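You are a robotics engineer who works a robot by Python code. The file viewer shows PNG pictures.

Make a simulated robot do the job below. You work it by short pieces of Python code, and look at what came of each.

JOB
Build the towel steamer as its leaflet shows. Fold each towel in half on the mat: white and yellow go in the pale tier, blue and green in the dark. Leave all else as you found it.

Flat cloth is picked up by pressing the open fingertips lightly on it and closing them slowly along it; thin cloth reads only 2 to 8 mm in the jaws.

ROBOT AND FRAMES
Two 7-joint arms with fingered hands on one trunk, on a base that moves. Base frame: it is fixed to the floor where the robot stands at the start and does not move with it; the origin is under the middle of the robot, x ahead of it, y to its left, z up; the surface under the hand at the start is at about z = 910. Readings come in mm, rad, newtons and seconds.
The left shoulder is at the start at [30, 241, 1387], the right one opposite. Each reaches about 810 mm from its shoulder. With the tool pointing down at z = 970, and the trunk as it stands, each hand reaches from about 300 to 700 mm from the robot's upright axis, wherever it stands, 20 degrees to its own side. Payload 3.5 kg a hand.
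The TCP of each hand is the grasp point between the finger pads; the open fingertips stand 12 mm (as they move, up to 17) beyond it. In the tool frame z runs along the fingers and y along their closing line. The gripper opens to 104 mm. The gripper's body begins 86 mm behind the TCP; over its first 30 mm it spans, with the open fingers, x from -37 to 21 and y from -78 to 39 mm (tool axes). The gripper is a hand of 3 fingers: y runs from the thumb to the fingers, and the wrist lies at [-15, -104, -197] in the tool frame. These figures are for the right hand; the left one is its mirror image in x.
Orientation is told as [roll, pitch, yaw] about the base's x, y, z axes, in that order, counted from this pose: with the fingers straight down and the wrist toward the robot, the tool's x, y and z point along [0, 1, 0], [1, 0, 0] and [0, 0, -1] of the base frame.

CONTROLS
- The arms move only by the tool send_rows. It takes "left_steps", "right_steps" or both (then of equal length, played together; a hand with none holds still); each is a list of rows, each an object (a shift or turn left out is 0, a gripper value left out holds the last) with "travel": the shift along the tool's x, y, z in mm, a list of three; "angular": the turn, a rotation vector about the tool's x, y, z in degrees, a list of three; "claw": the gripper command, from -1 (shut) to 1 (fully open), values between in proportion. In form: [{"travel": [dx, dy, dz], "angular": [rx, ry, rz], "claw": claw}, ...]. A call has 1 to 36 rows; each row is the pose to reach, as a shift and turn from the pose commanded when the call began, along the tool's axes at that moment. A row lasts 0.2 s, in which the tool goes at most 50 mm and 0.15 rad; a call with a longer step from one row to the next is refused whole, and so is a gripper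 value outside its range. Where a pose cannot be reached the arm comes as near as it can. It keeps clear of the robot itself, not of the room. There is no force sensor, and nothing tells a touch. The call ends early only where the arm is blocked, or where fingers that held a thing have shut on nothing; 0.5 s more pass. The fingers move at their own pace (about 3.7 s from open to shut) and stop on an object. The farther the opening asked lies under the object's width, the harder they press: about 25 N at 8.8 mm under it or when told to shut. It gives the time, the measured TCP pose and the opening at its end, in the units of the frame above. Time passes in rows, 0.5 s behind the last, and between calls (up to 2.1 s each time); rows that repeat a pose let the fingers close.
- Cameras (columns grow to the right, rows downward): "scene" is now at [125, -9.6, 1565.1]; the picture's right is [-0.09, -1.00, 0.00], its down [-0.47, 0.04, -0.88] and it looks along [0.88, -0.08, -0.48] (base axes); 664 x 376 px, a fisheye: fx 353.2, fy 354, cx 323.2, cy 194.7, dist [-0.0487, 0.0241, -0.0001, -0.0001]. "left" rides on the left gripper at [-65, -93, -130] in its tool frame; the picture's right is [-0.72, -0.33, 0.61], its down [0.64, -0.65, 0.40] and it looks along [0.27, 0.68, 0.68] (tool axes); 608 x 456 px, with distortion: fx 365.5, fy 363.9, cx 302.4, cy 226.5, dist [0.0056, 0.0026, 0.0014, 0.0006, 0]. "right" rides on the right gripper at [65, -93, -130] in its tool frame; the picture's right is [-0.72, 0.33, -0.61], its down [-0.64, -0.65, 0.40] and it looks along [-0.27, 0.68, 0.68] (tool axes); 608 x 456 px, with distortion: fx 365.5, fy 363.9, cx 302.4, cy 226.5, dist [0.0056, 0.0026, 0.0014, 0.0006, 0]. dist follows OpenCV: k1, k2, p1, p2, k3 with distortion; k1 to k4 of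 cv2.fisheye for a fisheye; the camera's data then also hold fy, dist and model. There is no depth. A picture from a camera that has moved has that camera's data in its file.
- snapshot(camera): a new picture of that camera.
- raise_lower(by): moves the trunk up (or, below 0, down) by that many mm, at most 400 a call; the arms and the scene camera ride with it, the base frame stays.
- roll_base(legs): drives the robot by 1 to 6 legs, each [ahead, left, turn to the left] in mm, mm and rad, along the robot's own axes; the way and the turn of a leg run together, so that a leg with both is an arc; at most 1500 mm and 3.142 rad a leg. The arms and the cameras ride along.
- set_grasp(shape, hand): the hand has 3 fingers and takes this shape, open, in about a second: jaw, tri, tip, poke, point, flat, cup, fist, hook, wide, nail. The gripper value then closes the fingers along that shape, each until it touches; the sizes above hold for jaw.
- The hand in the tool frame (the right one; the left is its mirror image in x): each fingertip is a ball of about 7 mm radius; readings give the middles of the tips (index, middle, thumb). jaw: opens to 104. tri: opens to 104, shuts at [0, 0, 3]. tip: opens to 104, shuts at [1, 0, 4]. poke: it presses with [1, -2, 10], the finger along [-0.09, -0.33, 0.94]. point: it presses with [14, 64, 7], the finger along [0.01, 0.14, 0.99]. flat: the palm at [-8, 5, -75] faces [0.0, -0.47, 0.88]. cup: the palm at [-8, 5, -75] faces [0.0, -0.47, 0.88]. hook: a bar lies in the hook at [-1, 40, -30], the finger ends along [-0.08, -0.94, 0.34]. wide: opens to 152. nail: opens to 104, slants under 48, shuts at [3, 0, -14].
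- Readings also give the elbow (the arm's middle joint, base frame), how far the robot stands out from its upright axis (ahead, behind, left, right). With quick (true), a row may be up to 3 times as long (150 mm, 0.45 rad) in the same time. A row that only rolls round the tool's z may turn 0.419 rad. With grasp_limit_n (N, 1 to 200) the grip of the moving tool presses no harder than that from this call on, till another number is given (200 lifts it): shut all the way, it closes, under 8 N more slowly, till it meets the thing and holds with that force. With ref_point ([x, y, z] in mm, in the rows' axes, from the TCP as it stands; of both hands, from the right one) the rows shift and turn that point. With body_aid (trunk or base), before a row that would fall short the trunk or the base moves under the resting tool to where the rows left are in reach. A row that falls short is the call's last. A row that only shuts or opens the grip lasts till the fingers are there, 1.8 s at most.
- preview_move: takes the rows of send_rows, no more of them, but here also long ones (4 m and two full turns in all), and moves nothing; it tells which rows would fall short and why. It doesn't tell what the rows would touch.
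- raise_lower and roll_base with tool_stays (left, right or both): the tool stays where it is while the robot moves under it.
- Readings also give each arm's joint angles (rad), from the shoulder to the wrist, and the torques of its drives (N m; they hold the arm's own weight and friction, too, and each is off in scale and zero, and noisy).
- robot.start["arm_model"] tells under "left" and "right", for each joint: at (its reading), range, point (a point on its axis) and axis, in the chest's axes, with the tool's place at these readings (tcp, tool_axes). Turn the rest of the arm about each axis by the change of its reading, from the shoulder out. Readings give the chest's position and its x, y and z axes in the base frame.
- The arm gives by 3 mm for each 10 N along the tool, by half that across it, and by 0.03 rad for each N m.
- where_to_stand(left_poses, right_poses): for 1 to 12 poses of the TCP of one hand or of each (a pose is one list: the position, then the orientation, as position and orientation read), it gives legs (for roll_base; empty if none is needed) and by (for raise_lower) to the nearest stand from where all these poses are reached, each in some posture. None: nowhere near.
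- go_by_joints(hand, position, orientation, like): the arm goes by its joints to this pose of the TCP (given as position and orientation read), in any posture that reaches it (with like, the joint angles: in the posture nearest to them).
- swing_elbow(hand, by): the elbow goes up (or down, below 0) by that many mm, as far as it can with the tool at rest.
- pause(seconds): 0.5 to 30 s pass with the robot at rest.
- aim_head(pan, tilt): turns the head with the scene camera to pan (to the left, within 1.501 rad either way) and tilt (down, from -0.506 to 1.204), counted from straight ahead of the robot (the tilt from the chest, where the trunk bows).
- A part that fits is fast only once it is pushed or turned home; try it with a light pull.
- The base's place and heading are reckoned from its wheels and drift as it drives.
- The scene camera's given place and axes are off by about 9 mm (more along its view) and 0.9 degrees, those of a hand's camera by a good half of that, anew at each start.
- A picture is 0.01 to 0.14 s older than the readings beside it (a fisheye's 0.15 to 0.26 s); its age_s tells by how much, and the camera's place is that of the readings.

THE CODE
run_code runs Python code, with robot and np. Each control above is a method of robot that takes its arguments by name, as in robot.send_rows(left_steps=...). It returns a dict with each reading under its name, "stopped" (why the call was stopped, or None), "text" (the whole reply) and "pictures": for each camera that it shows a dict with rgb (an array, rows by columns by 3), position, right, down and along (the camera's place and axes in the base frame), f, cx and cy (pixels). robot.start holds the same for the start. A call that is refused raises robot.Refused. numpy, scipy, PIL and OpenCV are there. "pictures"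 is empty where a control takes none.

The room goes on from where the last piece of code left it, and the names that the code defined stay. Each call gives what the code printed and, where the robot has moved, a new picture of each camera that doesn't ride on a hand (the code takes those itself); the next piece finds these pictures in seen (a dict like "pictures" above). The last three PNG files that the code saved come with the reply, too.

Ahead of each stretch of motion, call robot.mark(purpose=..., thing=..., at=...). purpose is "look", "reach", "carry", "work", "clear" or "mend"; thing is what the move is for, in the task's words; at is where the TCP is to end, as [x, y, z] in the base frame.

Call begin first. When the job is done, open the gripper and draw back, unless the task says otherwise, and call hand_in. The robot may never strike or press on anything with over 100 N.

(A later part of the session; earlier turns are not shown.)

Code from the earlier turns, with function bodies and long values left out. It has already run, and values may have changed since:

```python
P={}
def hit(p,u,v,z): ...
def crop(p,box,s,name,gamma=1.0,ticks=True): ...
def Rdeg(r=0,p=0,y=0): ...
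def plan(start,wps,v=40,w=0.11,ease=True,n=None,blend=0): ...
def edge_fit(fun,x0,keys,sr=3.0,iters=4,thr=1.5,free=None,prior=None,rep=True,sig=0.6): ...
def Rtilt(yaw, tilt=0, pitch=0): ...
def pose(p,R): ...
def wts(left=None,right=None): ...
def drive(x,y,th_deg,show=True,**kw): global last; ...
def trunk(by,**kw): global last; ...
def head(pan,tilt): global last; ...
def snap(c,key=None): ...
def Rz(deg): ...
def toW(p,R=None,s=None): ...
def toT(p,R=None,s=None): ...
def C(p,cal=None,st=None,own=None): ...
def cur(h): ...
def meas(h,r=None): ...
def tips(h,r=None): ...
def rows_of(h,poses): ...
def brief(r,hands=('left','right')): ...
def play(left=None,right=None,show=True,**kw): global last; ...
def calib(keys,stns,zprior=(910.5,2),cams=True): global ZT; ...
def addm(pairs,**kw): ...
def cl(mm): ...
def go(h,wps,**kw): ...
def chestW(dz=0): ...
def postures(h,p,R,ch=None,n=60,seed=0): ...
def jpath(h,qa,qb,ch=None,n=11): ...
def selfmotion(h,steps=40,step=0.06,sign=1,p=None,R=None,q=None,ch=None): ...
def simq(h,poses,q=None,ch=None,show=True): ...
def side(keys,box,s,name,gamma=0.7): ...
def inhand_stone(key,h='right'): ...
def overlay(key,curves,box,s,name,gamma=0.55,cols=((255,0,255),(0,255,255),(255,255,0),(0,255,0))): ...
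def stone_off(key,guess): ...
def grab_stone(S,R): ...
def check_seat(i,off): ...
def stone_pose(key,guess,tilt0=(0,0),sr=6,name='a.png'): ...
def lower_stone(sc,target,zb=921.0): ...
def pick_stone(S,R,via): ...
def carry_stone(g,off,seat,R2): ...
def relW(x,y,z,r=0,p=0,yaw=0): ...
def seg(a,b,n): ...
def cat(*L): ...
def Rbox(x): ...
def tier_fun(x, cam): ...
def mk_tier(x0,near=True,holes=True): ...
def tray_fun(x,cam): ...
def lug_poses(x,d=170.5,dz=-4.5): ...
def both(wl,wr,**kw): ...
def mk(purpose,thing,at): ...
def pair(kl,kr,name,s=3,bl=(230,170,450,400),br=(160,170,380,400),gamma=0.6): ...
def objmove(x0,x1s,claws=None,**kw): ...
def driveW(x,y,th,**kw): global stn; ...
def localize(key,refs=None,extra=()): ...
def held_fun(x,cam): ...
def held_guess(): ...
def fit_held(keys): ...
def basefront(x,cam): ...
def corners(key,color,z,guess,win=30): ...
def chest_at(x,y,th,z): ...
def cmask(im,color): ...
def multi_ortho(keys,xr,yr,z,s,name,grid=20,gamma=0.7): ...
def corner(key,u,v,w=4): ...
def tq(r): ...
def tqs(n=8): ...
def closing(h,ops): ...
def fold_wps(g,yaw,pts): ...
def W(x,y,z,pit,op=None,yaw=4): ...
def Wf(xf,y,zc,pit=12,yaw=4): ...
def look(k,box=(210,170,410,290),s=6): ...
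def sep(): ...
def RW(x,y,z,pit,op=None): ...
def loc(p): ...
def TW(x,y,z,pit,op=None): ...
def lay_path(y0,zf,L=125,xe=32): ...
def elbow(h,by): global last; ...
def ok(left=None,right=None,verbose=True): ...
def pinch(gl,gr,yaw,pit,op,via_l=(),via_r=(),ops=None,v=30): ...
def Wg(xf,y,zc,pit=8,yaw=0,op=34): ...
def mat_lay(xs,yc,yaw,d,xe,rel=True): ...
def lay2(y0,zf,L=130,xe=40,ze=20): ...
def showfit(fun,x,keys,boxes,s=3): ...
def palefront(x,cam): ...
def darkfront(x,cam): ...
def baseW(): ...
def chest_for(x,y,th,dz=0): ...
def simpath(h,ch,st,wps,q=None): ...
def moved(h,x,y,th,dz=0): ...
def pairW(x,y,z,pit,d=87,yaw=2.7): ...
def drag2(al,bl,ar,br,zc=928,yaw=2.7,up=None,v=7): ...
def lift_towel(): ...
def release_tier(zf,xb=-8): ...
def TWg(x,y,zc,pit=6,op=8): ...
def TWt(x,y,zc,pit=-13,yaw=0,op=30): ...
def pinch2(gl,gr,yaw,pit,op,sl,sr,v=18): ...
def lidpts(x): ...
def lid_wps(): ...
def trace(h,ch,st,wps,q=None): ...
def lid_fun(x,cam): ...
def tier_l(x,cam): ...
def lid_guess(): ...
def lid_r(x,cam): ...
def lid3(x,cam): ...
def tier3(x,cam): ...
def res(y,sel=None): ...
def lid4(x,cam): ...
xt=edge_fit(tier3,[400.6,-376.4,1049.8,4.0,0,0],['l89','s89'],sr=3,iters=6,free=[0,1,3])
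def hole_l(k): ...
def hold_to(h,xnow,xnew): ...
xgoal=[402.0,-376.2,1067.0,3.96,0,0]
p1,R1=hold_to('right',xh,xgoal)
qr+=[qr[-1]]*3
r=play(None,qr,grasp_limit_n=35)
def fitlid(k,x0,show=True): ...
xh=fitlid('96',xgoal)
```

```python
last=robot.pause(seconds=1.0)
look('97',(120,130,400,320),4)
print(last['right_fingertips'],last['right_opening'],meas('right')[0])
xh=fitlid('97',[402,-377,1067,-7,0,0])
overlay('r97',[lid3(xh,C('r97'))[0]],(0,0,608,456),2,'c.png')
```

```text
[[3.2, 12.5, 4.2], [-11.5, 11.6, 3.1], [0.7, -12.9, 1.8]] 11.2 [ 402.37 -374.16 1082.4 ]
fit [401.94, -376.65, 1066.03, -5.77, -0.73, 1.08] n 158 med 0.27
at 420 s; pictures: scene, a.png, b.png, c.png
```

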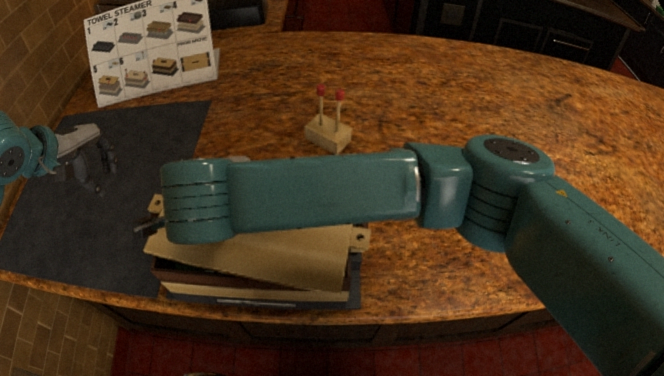

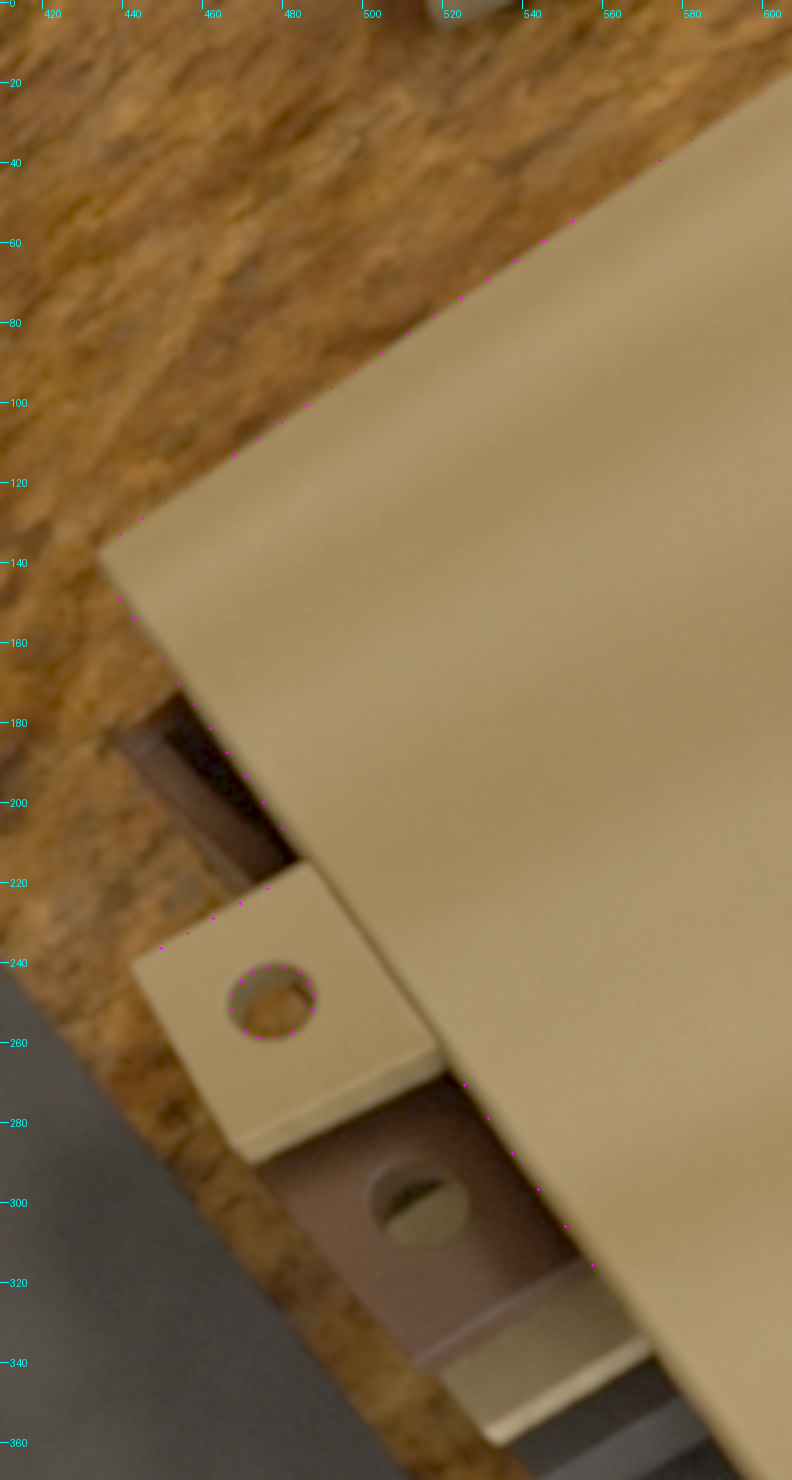

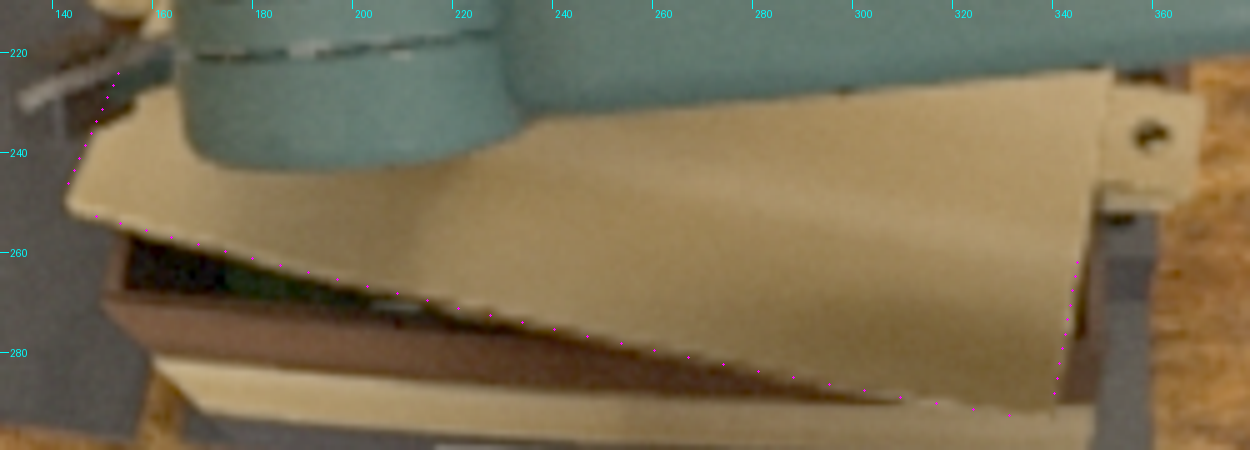

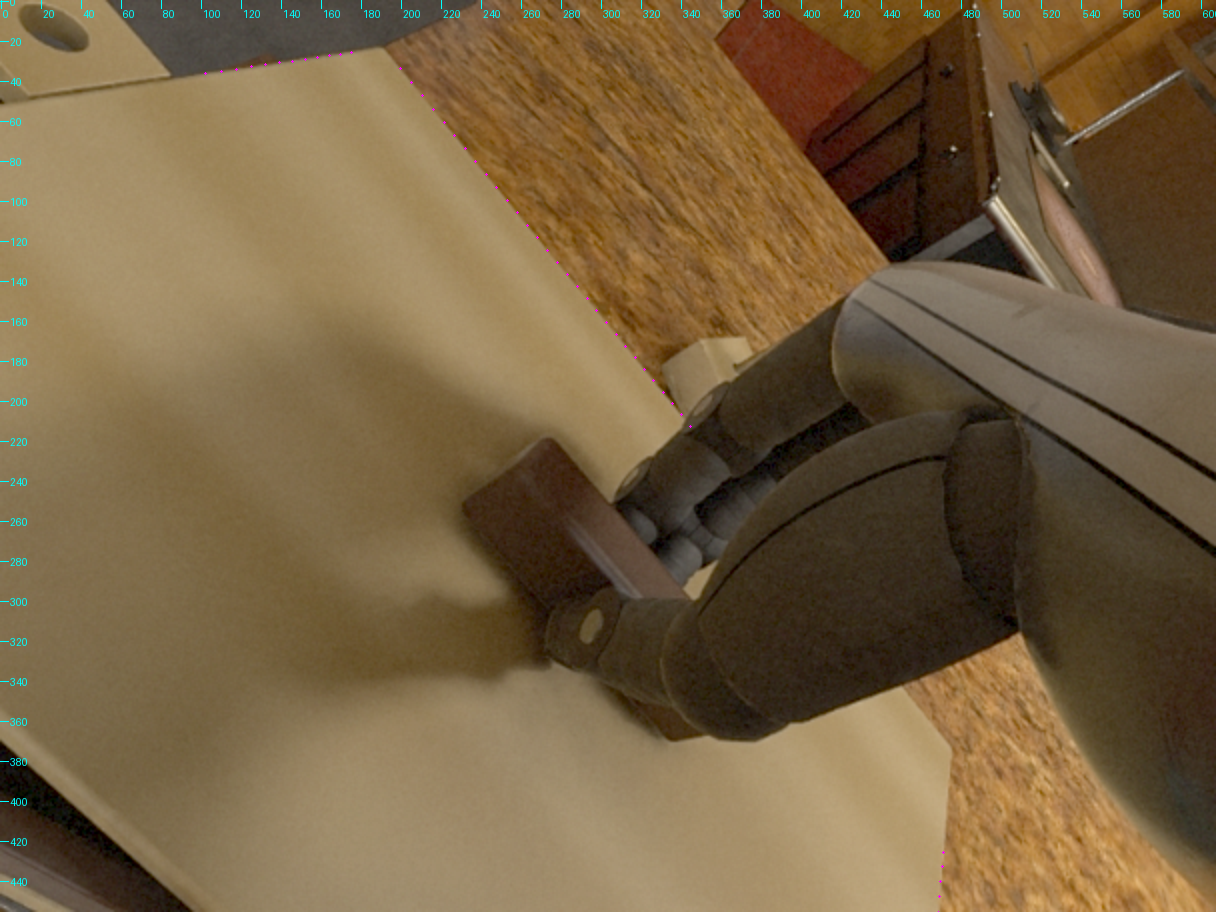

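```python
xgoal=[402.0,-376.2,1065.8,4.2,0,0]
p1,R1=hold_to('right',xh,xgoal)
qr=go('right',[(p1,R1)],v=2,w=0.02); qr+=[qr[-1]]*3
ok(None,qr)
r=play(None,qr); tq(r); print(r['right_fingertips'])
look('98',(120,130,400,320),4)
xh=fitlid('98',xgoal)
```

```text
right elbow min z 1267 end [ 341. -689. 1270.]
t 423.2 stopped: None
  right W [ 401.77 -373.77 1081.8 ] [-1.1 -2.2 14. ] open 11.5 elbow [330.0, -702.0, 1268.0] q [1.176, -0.052, -1.585, 1.71, 0.468, -1.642, 1.525]
  tq [7.73, 8.62, 5.68, 1.37, -0.28, 0.6, -0.09] [11.52, -4.6, 6.03, 3.09, -1.01, -0.02, 0.02]
[[9.5, 10.1, 2.9], [-11.6, 13.5, 2.3], [-3.0, -12.6, 2.5]]
fit [400.47, -374.01, 1069.56, 3.95, 0.6, 4.07] n 96 med 0.59
at 423 s; pictures: scene, a.png, b.png
```

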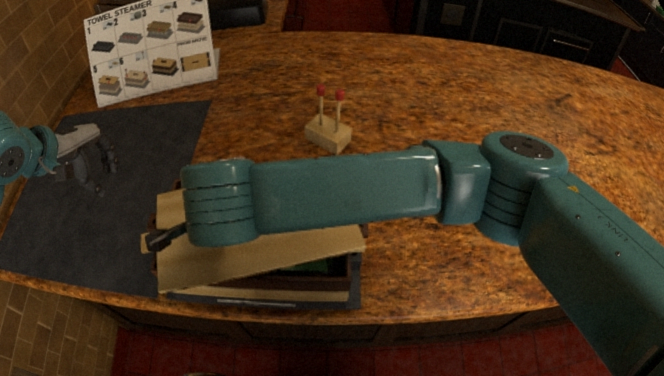

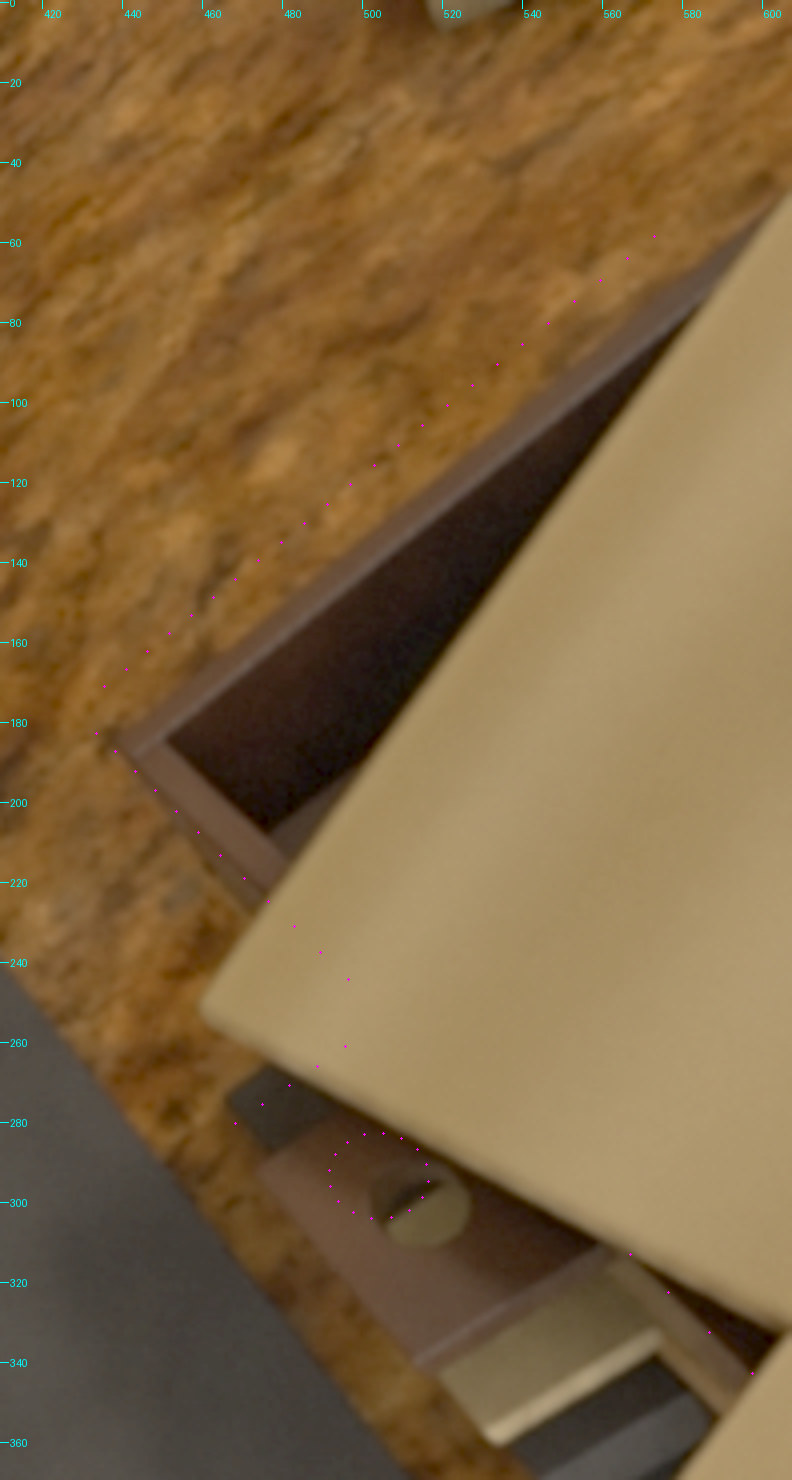

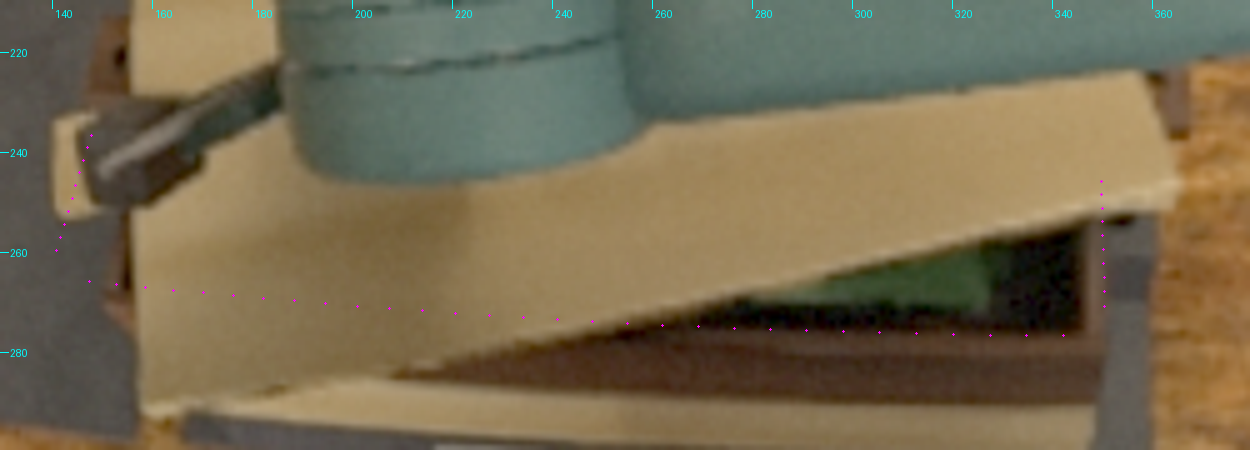

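```python
print(cur('right')[0],meas('right')[0])
R1=Rdeg(0,0,4.1)
qr=go('right',[([402.9,-375.3,1082],R1)],v=2,w=0.022)
qr+=plan(qr[-1],[([402.9,-375.3,1077.3],R1)],v=1.5); qr+=[qr[-1]]*2
ok(None,qr)
r=play(None,qr,grasp_limit_n=13); tq(r); print(r['right_fingertips'])
look('99',(120,130,400,320),4)
```

```text
[ 402.65 -373.32 1081.14] [ 401.77 -373.77 1081.8 ]
right elbow min z 1261 end [ 334. -675. 1261.]
t 427.3 stopped: None
  right W [ 401.89 -374.97 1077.6 ] [-0.2  0.   4.2] open 12.2 elbow [324.0, -688.0, 1263.0] q [1.154, -0.099, -1.555, 1.641, 0.485, -1.731, 1.635]
  tq [7.97, 8.42, 5.32, 1.91, -0.34, 0.47, -0.09] [11.04, -4.25, 5.24, 2.83, -1.04, -0.31, 0.01]
[[6.3, 11.7, 3.3], [-12.0, 13.2, 3.2], [1.2, -12.9, 3.4]]
at 427 s; pictures: scene, a.png, b.png
```

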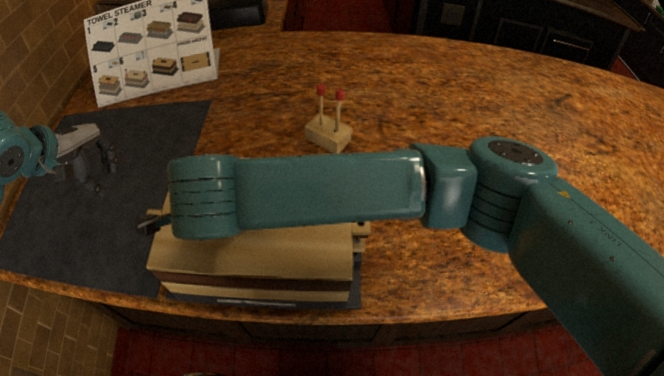

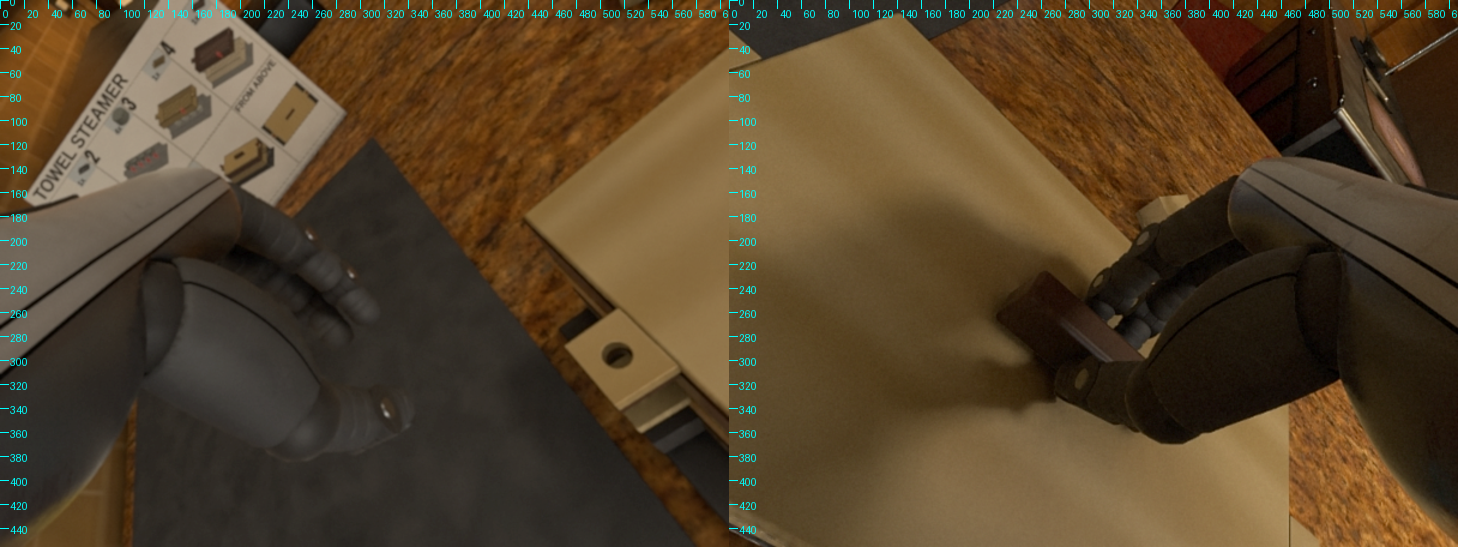

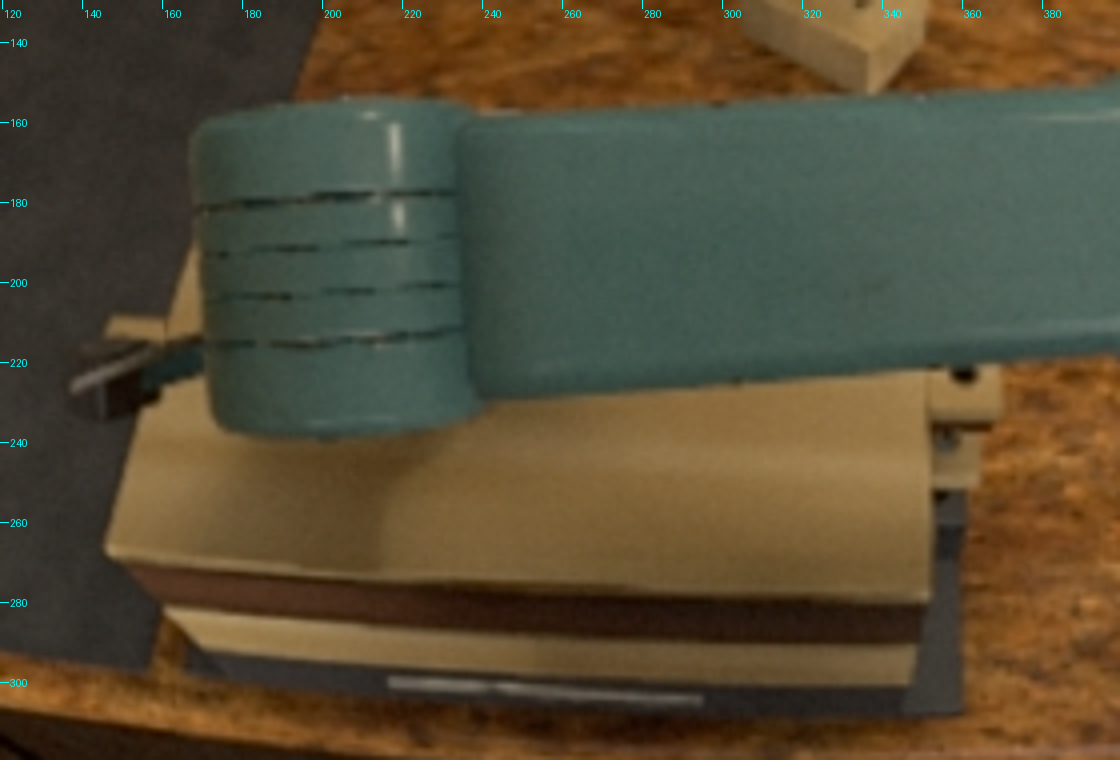

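```python
xh=fitlid('99',[401,-376.5,1062,4,0,0])
overlay('r99',[lid3(xh,C('r99'))[0]],(0,0,608,456),2,'c.png')
print(xt)
xl_=edge_fit(lid3,xh,['l99'],sr=2,iters=4,free=[0,1,3])
print(hit(C('l99'),514,296,xh[2]-1),hit(C('l89'),515,300.5,1049))
```

```text
fit [401.32, -376.58, 1059.68, 3.95, -0.19, 1.69] n 161 med 0.28
[ 402.16 -376.22 1049.8     3.96    0.      0.  ]
fit [400.95, -376.49, 1059.68, 3.85, -0.19, 1.69] n 60 med 0.18
[ 389.28 -208.06 1058.68] [ 390.82 -206.87 1049.  ]
at 427 s; pictures: a.png, b.png, c.png
```

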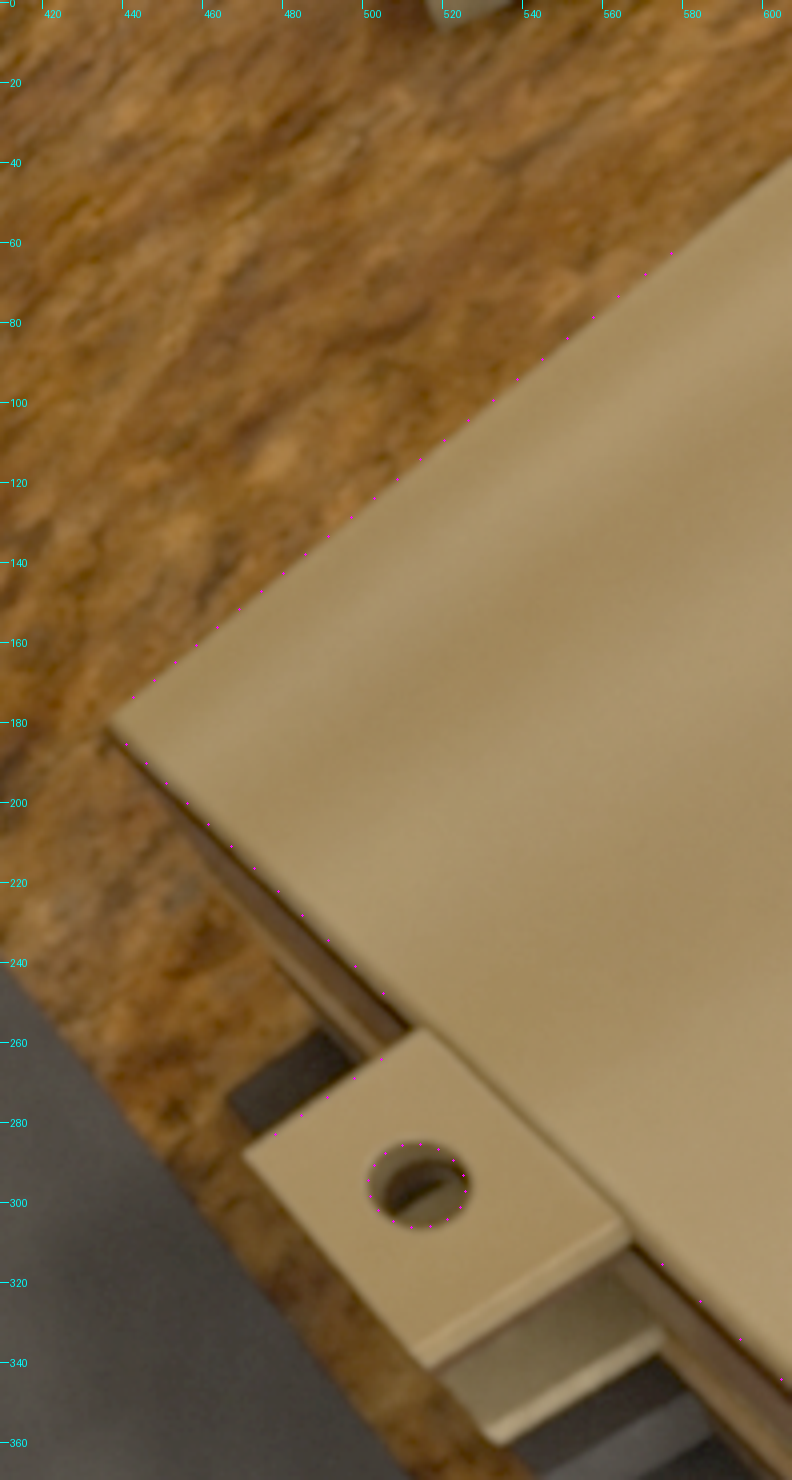

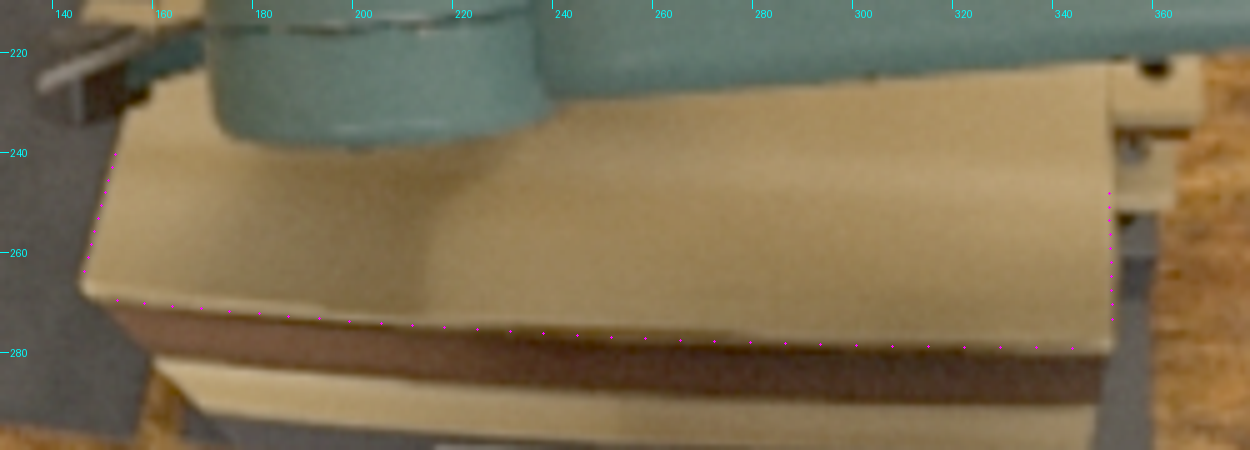

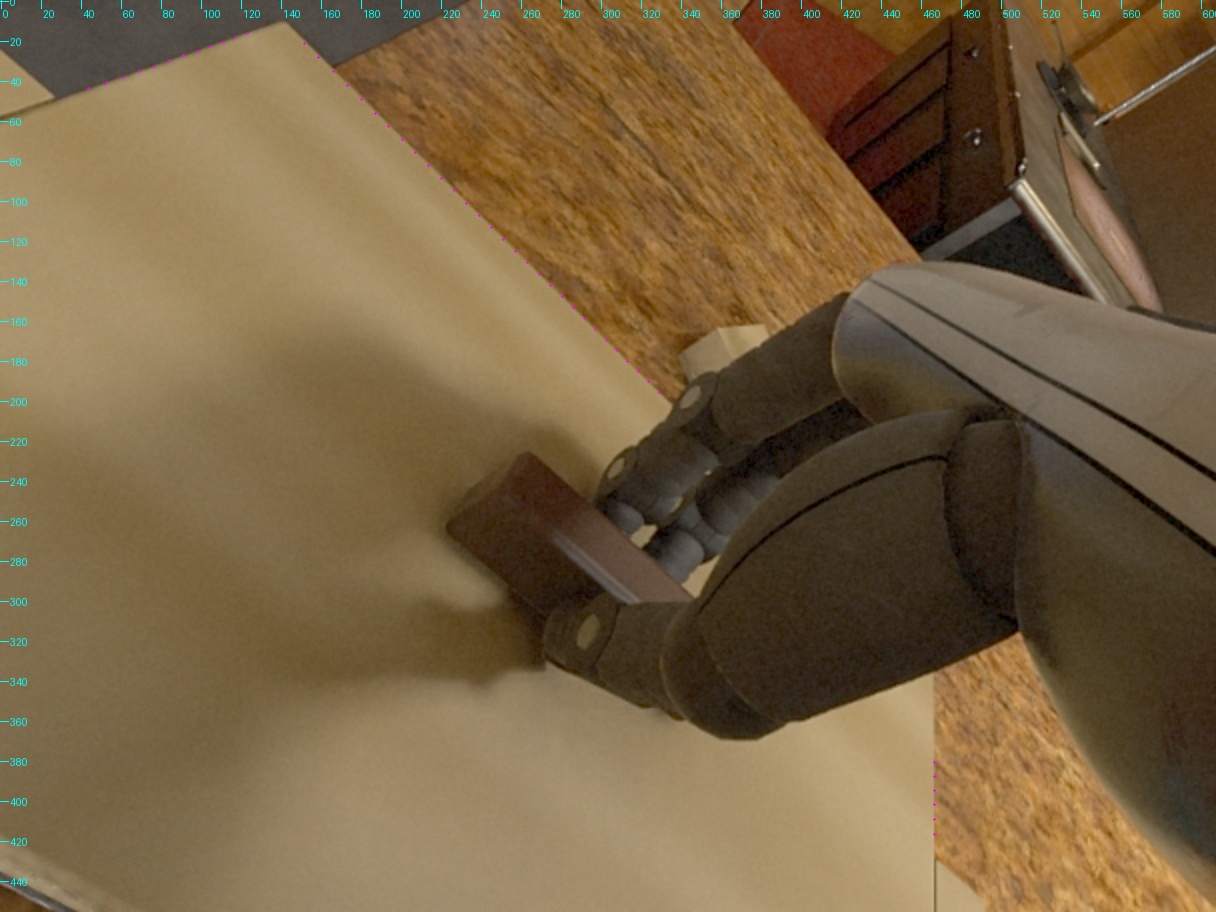

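```python
import inspect
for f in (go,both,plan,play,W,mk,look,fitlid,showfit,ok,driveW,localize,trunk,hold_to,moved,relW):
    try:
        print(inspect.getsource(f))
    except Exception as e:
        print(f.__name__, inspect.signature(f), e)
print(cur('right'),cur('left'))
print(last['text'])
```

```text
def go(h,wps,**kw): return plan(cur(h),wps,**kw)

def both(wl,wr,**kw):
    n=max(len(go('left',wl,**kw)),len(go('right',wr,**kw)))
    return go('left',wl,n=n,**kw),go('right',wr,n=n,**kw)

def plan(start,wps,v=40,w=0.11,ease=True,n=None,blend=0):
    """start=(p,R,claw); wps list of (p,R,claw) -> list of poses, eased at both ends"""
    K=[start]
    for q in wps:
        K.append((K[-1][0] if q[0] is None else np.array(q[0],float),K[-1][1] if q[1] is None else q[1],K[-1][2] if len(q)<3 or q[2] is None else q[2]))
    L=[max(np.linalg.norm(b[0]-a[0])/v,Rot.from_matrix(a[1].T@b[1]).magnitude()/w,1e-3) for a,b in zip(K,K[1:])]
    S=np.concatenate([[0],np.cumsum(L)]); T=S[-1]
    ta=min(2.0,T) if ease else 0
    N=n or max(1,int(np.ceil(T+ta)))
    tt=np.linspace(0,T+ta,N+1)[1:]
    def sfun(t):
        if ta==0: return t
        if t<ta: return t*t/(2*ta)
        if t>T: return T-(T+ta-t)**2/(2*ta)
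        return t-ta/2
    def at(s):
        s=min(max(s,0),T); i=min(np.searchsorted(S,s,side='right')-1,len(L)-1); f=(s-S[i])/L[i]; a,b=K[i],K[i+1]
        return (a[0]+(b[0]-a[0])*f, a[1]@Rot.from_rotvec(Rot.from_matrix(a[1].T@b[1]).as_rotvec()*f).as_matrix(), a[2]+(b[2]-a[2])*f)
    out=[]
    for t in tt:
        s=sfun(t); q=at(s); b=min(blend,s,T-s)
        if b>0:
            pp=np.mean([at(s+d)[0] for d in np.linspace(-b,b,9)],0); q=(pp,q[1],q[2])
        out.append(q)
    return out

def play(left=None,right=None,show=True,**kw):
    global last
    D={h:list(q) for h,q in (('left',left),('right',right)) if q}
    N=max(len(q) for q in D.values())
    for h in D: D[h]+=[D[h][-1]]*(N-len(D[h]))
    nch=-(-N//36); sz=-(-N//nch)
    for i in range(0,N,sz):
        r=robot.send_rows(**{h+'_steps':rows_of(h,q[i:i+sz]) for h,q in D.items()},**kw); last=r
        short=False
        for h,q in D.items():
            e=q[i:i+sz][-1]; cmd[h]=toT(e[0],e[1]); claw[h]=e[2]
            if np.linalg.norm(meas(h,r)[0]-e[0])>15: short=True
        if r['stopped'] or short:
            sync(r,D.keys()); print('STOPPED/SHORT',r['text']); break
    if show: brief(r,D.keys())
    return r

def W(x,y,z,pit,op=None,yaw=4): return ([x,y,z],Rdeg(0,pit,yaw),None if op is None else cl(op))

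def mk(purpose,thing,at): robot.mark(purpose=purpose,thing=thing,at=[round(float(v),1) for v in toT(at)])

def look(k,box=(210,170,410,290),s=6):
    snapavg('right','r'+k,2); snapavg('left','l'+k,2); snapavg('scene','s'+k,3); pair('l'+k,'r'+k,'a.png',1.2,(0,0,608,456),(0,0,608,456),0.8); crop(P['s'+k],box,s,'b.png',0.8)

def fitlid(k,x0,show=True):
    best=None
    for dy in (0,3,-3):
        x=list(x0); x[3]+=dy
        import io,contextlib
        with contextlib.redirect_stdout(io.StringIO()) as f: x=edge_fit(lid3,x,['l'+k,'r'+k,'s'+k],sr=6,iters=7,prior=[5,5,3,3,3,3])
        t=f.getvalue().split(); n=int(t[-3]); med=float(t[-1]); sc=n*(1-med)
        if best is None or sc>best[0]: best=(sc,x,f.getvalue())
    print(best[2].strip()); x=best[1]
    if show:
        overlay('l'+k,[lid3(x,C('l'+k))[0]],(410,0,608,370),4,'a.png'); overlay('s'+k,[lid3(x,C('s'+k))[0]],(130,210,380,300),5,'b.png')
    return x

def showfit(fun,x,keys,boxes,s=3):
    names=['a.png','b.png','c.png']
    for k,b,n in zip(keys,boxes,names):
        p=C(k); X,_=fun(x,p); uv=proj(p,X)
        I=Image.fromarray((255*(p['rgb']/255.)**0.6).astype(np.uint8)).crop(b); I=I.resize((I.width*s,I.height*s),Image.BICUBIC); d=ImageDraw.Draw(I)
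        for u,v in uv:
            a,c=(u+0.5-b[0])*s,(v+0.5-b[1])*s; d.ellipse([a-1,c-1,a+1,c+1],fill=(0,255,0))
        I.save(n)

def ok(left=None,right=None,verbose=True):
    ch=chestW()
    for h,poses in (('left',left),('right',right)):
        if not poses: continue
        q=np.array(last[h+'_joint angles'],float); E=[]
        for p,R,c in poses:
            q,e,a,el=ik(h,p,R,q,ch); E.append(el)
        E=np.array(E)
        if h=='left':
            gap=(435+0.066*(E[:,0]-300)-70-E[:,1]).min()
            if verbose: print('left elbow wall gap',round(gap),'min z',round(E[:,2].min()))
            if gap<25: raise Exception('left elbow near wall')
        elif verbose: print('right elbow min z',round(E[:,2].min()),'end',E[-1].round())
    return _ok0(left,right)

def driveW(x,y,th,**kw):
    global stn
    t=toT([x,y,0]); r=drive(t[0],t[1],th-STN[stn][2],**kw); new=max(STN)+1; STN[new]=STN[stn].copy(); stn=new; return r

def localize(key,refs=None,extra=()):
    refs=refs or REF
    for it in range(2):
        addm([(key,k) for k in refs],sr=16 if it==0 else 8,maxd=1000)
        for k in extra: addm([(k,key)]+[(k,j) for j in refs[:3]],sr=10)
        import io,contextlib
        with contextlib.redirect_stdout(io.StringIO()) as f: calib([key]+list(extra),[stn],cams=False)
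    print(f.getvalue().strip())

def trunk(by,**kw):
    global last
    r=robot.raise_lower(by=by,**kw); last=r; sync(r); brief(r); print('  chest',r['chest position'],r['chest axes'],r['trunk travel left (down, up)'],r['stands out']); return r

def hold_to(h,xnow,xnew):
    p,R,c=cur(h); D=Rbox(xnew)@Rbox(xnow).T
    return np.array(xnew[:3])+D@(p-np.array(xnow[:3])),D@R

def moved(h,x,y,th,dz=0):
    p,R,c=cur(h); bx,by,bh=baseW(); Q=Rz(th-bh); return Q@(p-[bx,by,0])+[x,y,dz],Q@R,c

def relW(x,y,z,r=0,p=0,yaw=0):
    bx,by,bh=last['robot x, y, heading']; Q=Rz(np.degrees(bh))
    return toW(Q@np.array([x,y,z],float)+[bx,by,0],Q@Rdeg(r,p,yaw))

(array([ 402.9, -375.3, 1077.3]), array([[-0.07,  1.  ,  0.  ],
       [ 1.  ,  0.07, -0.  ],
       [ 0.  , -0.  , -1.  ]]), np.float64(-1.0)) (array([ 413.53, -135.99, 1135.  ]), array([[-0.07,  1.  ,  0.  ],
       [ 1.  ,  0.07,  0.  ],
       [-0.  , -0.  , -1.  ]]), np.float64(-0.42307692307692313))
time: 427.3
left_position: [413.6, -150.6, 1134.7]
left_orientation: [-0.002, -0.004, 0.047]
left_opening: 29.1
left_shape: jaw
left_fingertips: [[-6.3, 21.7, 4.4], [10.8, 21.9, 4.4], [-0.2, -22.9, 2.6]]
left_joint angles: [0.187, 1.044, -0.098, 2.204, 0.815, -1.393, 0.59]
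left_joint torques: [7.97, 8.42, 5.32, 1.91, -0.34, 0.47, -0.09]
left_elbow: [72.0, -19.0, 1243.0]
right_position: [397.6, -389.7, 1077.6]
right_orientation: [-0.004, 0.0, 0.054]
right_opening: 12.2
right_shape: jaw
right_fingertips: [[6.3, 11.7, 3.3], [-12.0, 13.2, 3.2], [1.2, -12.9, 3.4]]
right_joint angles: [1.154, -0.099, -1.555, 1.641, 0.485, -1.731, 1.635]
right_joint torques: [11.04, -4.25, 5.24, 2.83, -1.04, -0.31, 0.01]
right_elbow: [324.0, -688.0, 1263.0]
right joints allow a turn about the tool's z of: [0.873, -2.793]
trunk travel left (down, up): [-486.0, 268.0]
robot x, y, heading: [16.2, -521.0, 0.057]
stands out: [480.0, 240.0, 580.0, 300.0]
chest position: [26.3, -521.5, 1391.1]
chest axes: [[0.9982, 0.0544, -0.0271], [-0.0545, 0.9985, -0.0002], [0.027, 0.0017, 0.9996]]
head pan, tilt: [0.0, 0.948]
at 427 s; pictures: none, as the robot has not moved
```

```python
p,R,c=cur('right')
mk('carry','lid',[404.4,-374.8,1073.8])
rows=[(np.array([404.0,-374.9,1076.6]),R,c),(np.array([404.4,-374.8,1075.2]),R,c),(np.array([404.4,-374.8,1073.8]),R,c)]
r=play(right=rows); tq(r)
look('100',(120,130,400,320),4)
x=fitlid('100',[402,-376.3,1056,4,0,0],show=False); print(x)
```

```text
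t 428.4 stopped: None
  right W [ 403.08 -374.45 1074.4 ] [-0.2  0.   4.2] open 12.2 elbow [323.0, -688.0, 1262.0] q [1.148, -0.099, -1.56, 1.632, 0.48, -1.721, 1.634]
  tq [8.08, 8.43, 5.18, 2.23, -0.33, 0.57, -0.05] [11.09, -3.94, 5.78, 3.28, -0.91, -0.16, 0.05]
fit [402.3, -376.41, 1056.1, 3.79, -0.35, -0.52] n 164 med 0.28
[ 402.3  -376.41 1056.1     3.79   -0.35   -0.52]
at 428 s; pictures: scene, a.png, b.png
```

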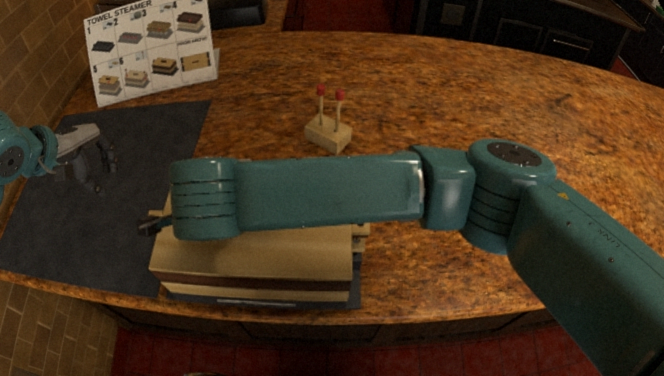

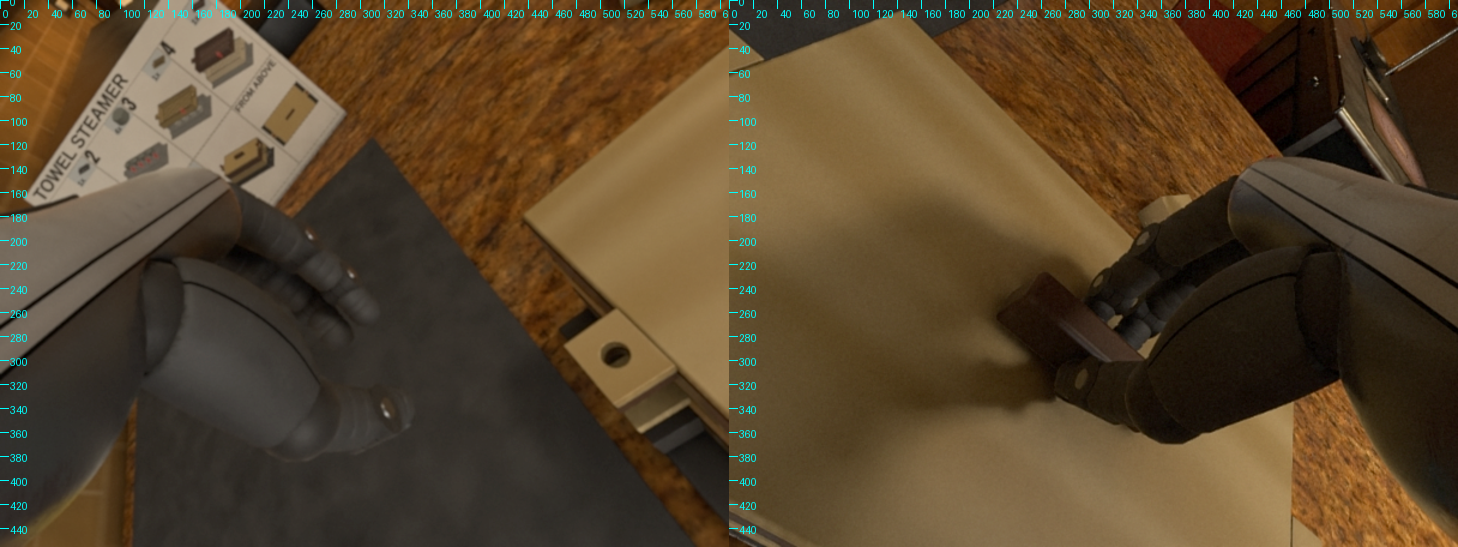

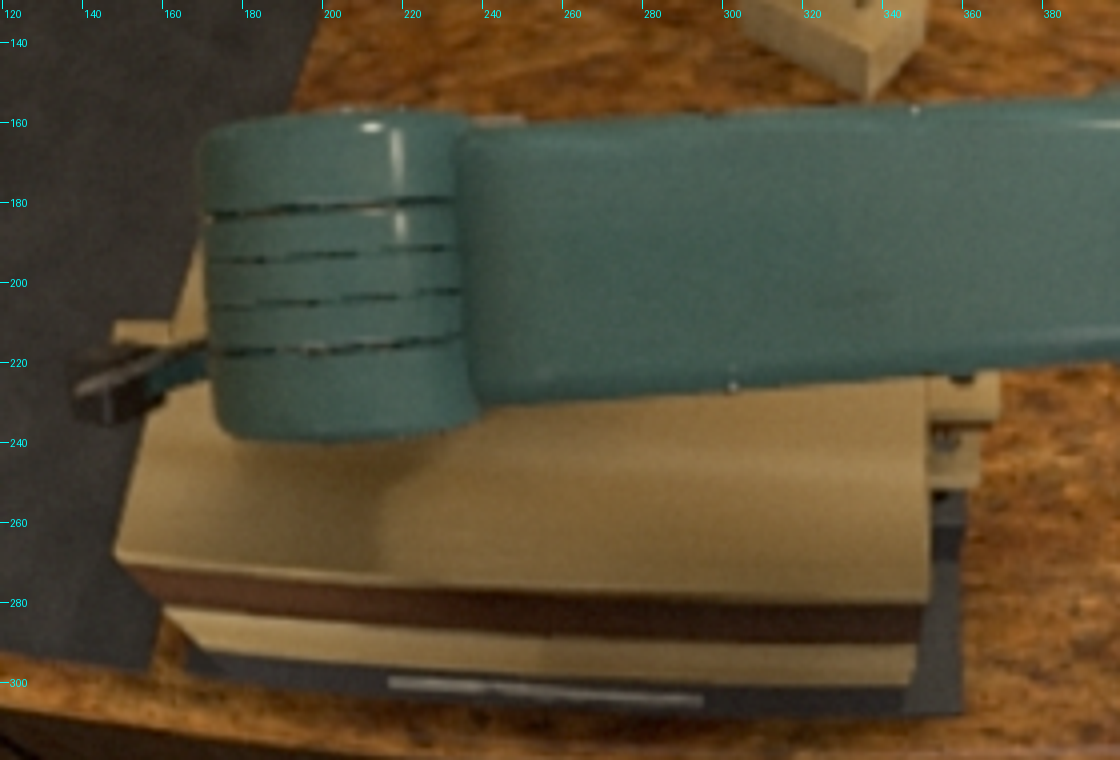

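```python
crop(P['l100'],(420,160,608,400),6,'a.png',0.6)
crop(P['l100'],(0,0,300,180),5,'b.png',0.8)
print([k for k in P if k[0]=='l'][:200])
```

```text
['left', 'l2', 'l3', 'l10', 'l11', 'l12', 'l13', 'l14', 'l15', 'l16', 'l17', 'l18', 'l19', 'l20', 'l21', 'l22', 'l23', 'l24', 'la', 'l25', 'l26', 'l27', 'l28', 'l29', 'l30', 'l31', 'l32', 'l33', 'l35', 'l36', 'l37', 'l38', 'l39', 'l40', 'l41', 'l42', 'l43', 'l44', 'l45', 'l46', 'l47', 'l48', 'l49', 'l50', 'l51', 'l52', 'l53', 'l54', 'l55', 'l56', 'l57', 'l58', 'l59', 'l60', 'l61', 'l62', 'l63', 'l64', 'l65', 'l66', 'l67', 'l68', 'l69', 'l70', 'l71', 'l72', 'l73', 'l74', 'l75', 'l76', 'l77', 'l78', 'l79', 'l80', 'l81', 'l82', 'l83', 'l84', 'l85', 'l86', 'l87', 'l89', 'l90', 'l91', 'l92', 'l93', 'l94', 'l95', 'l96', 'l97', 'l98', 'l99', 'l100']
at 428 s; pictures: a.png, b.png
```

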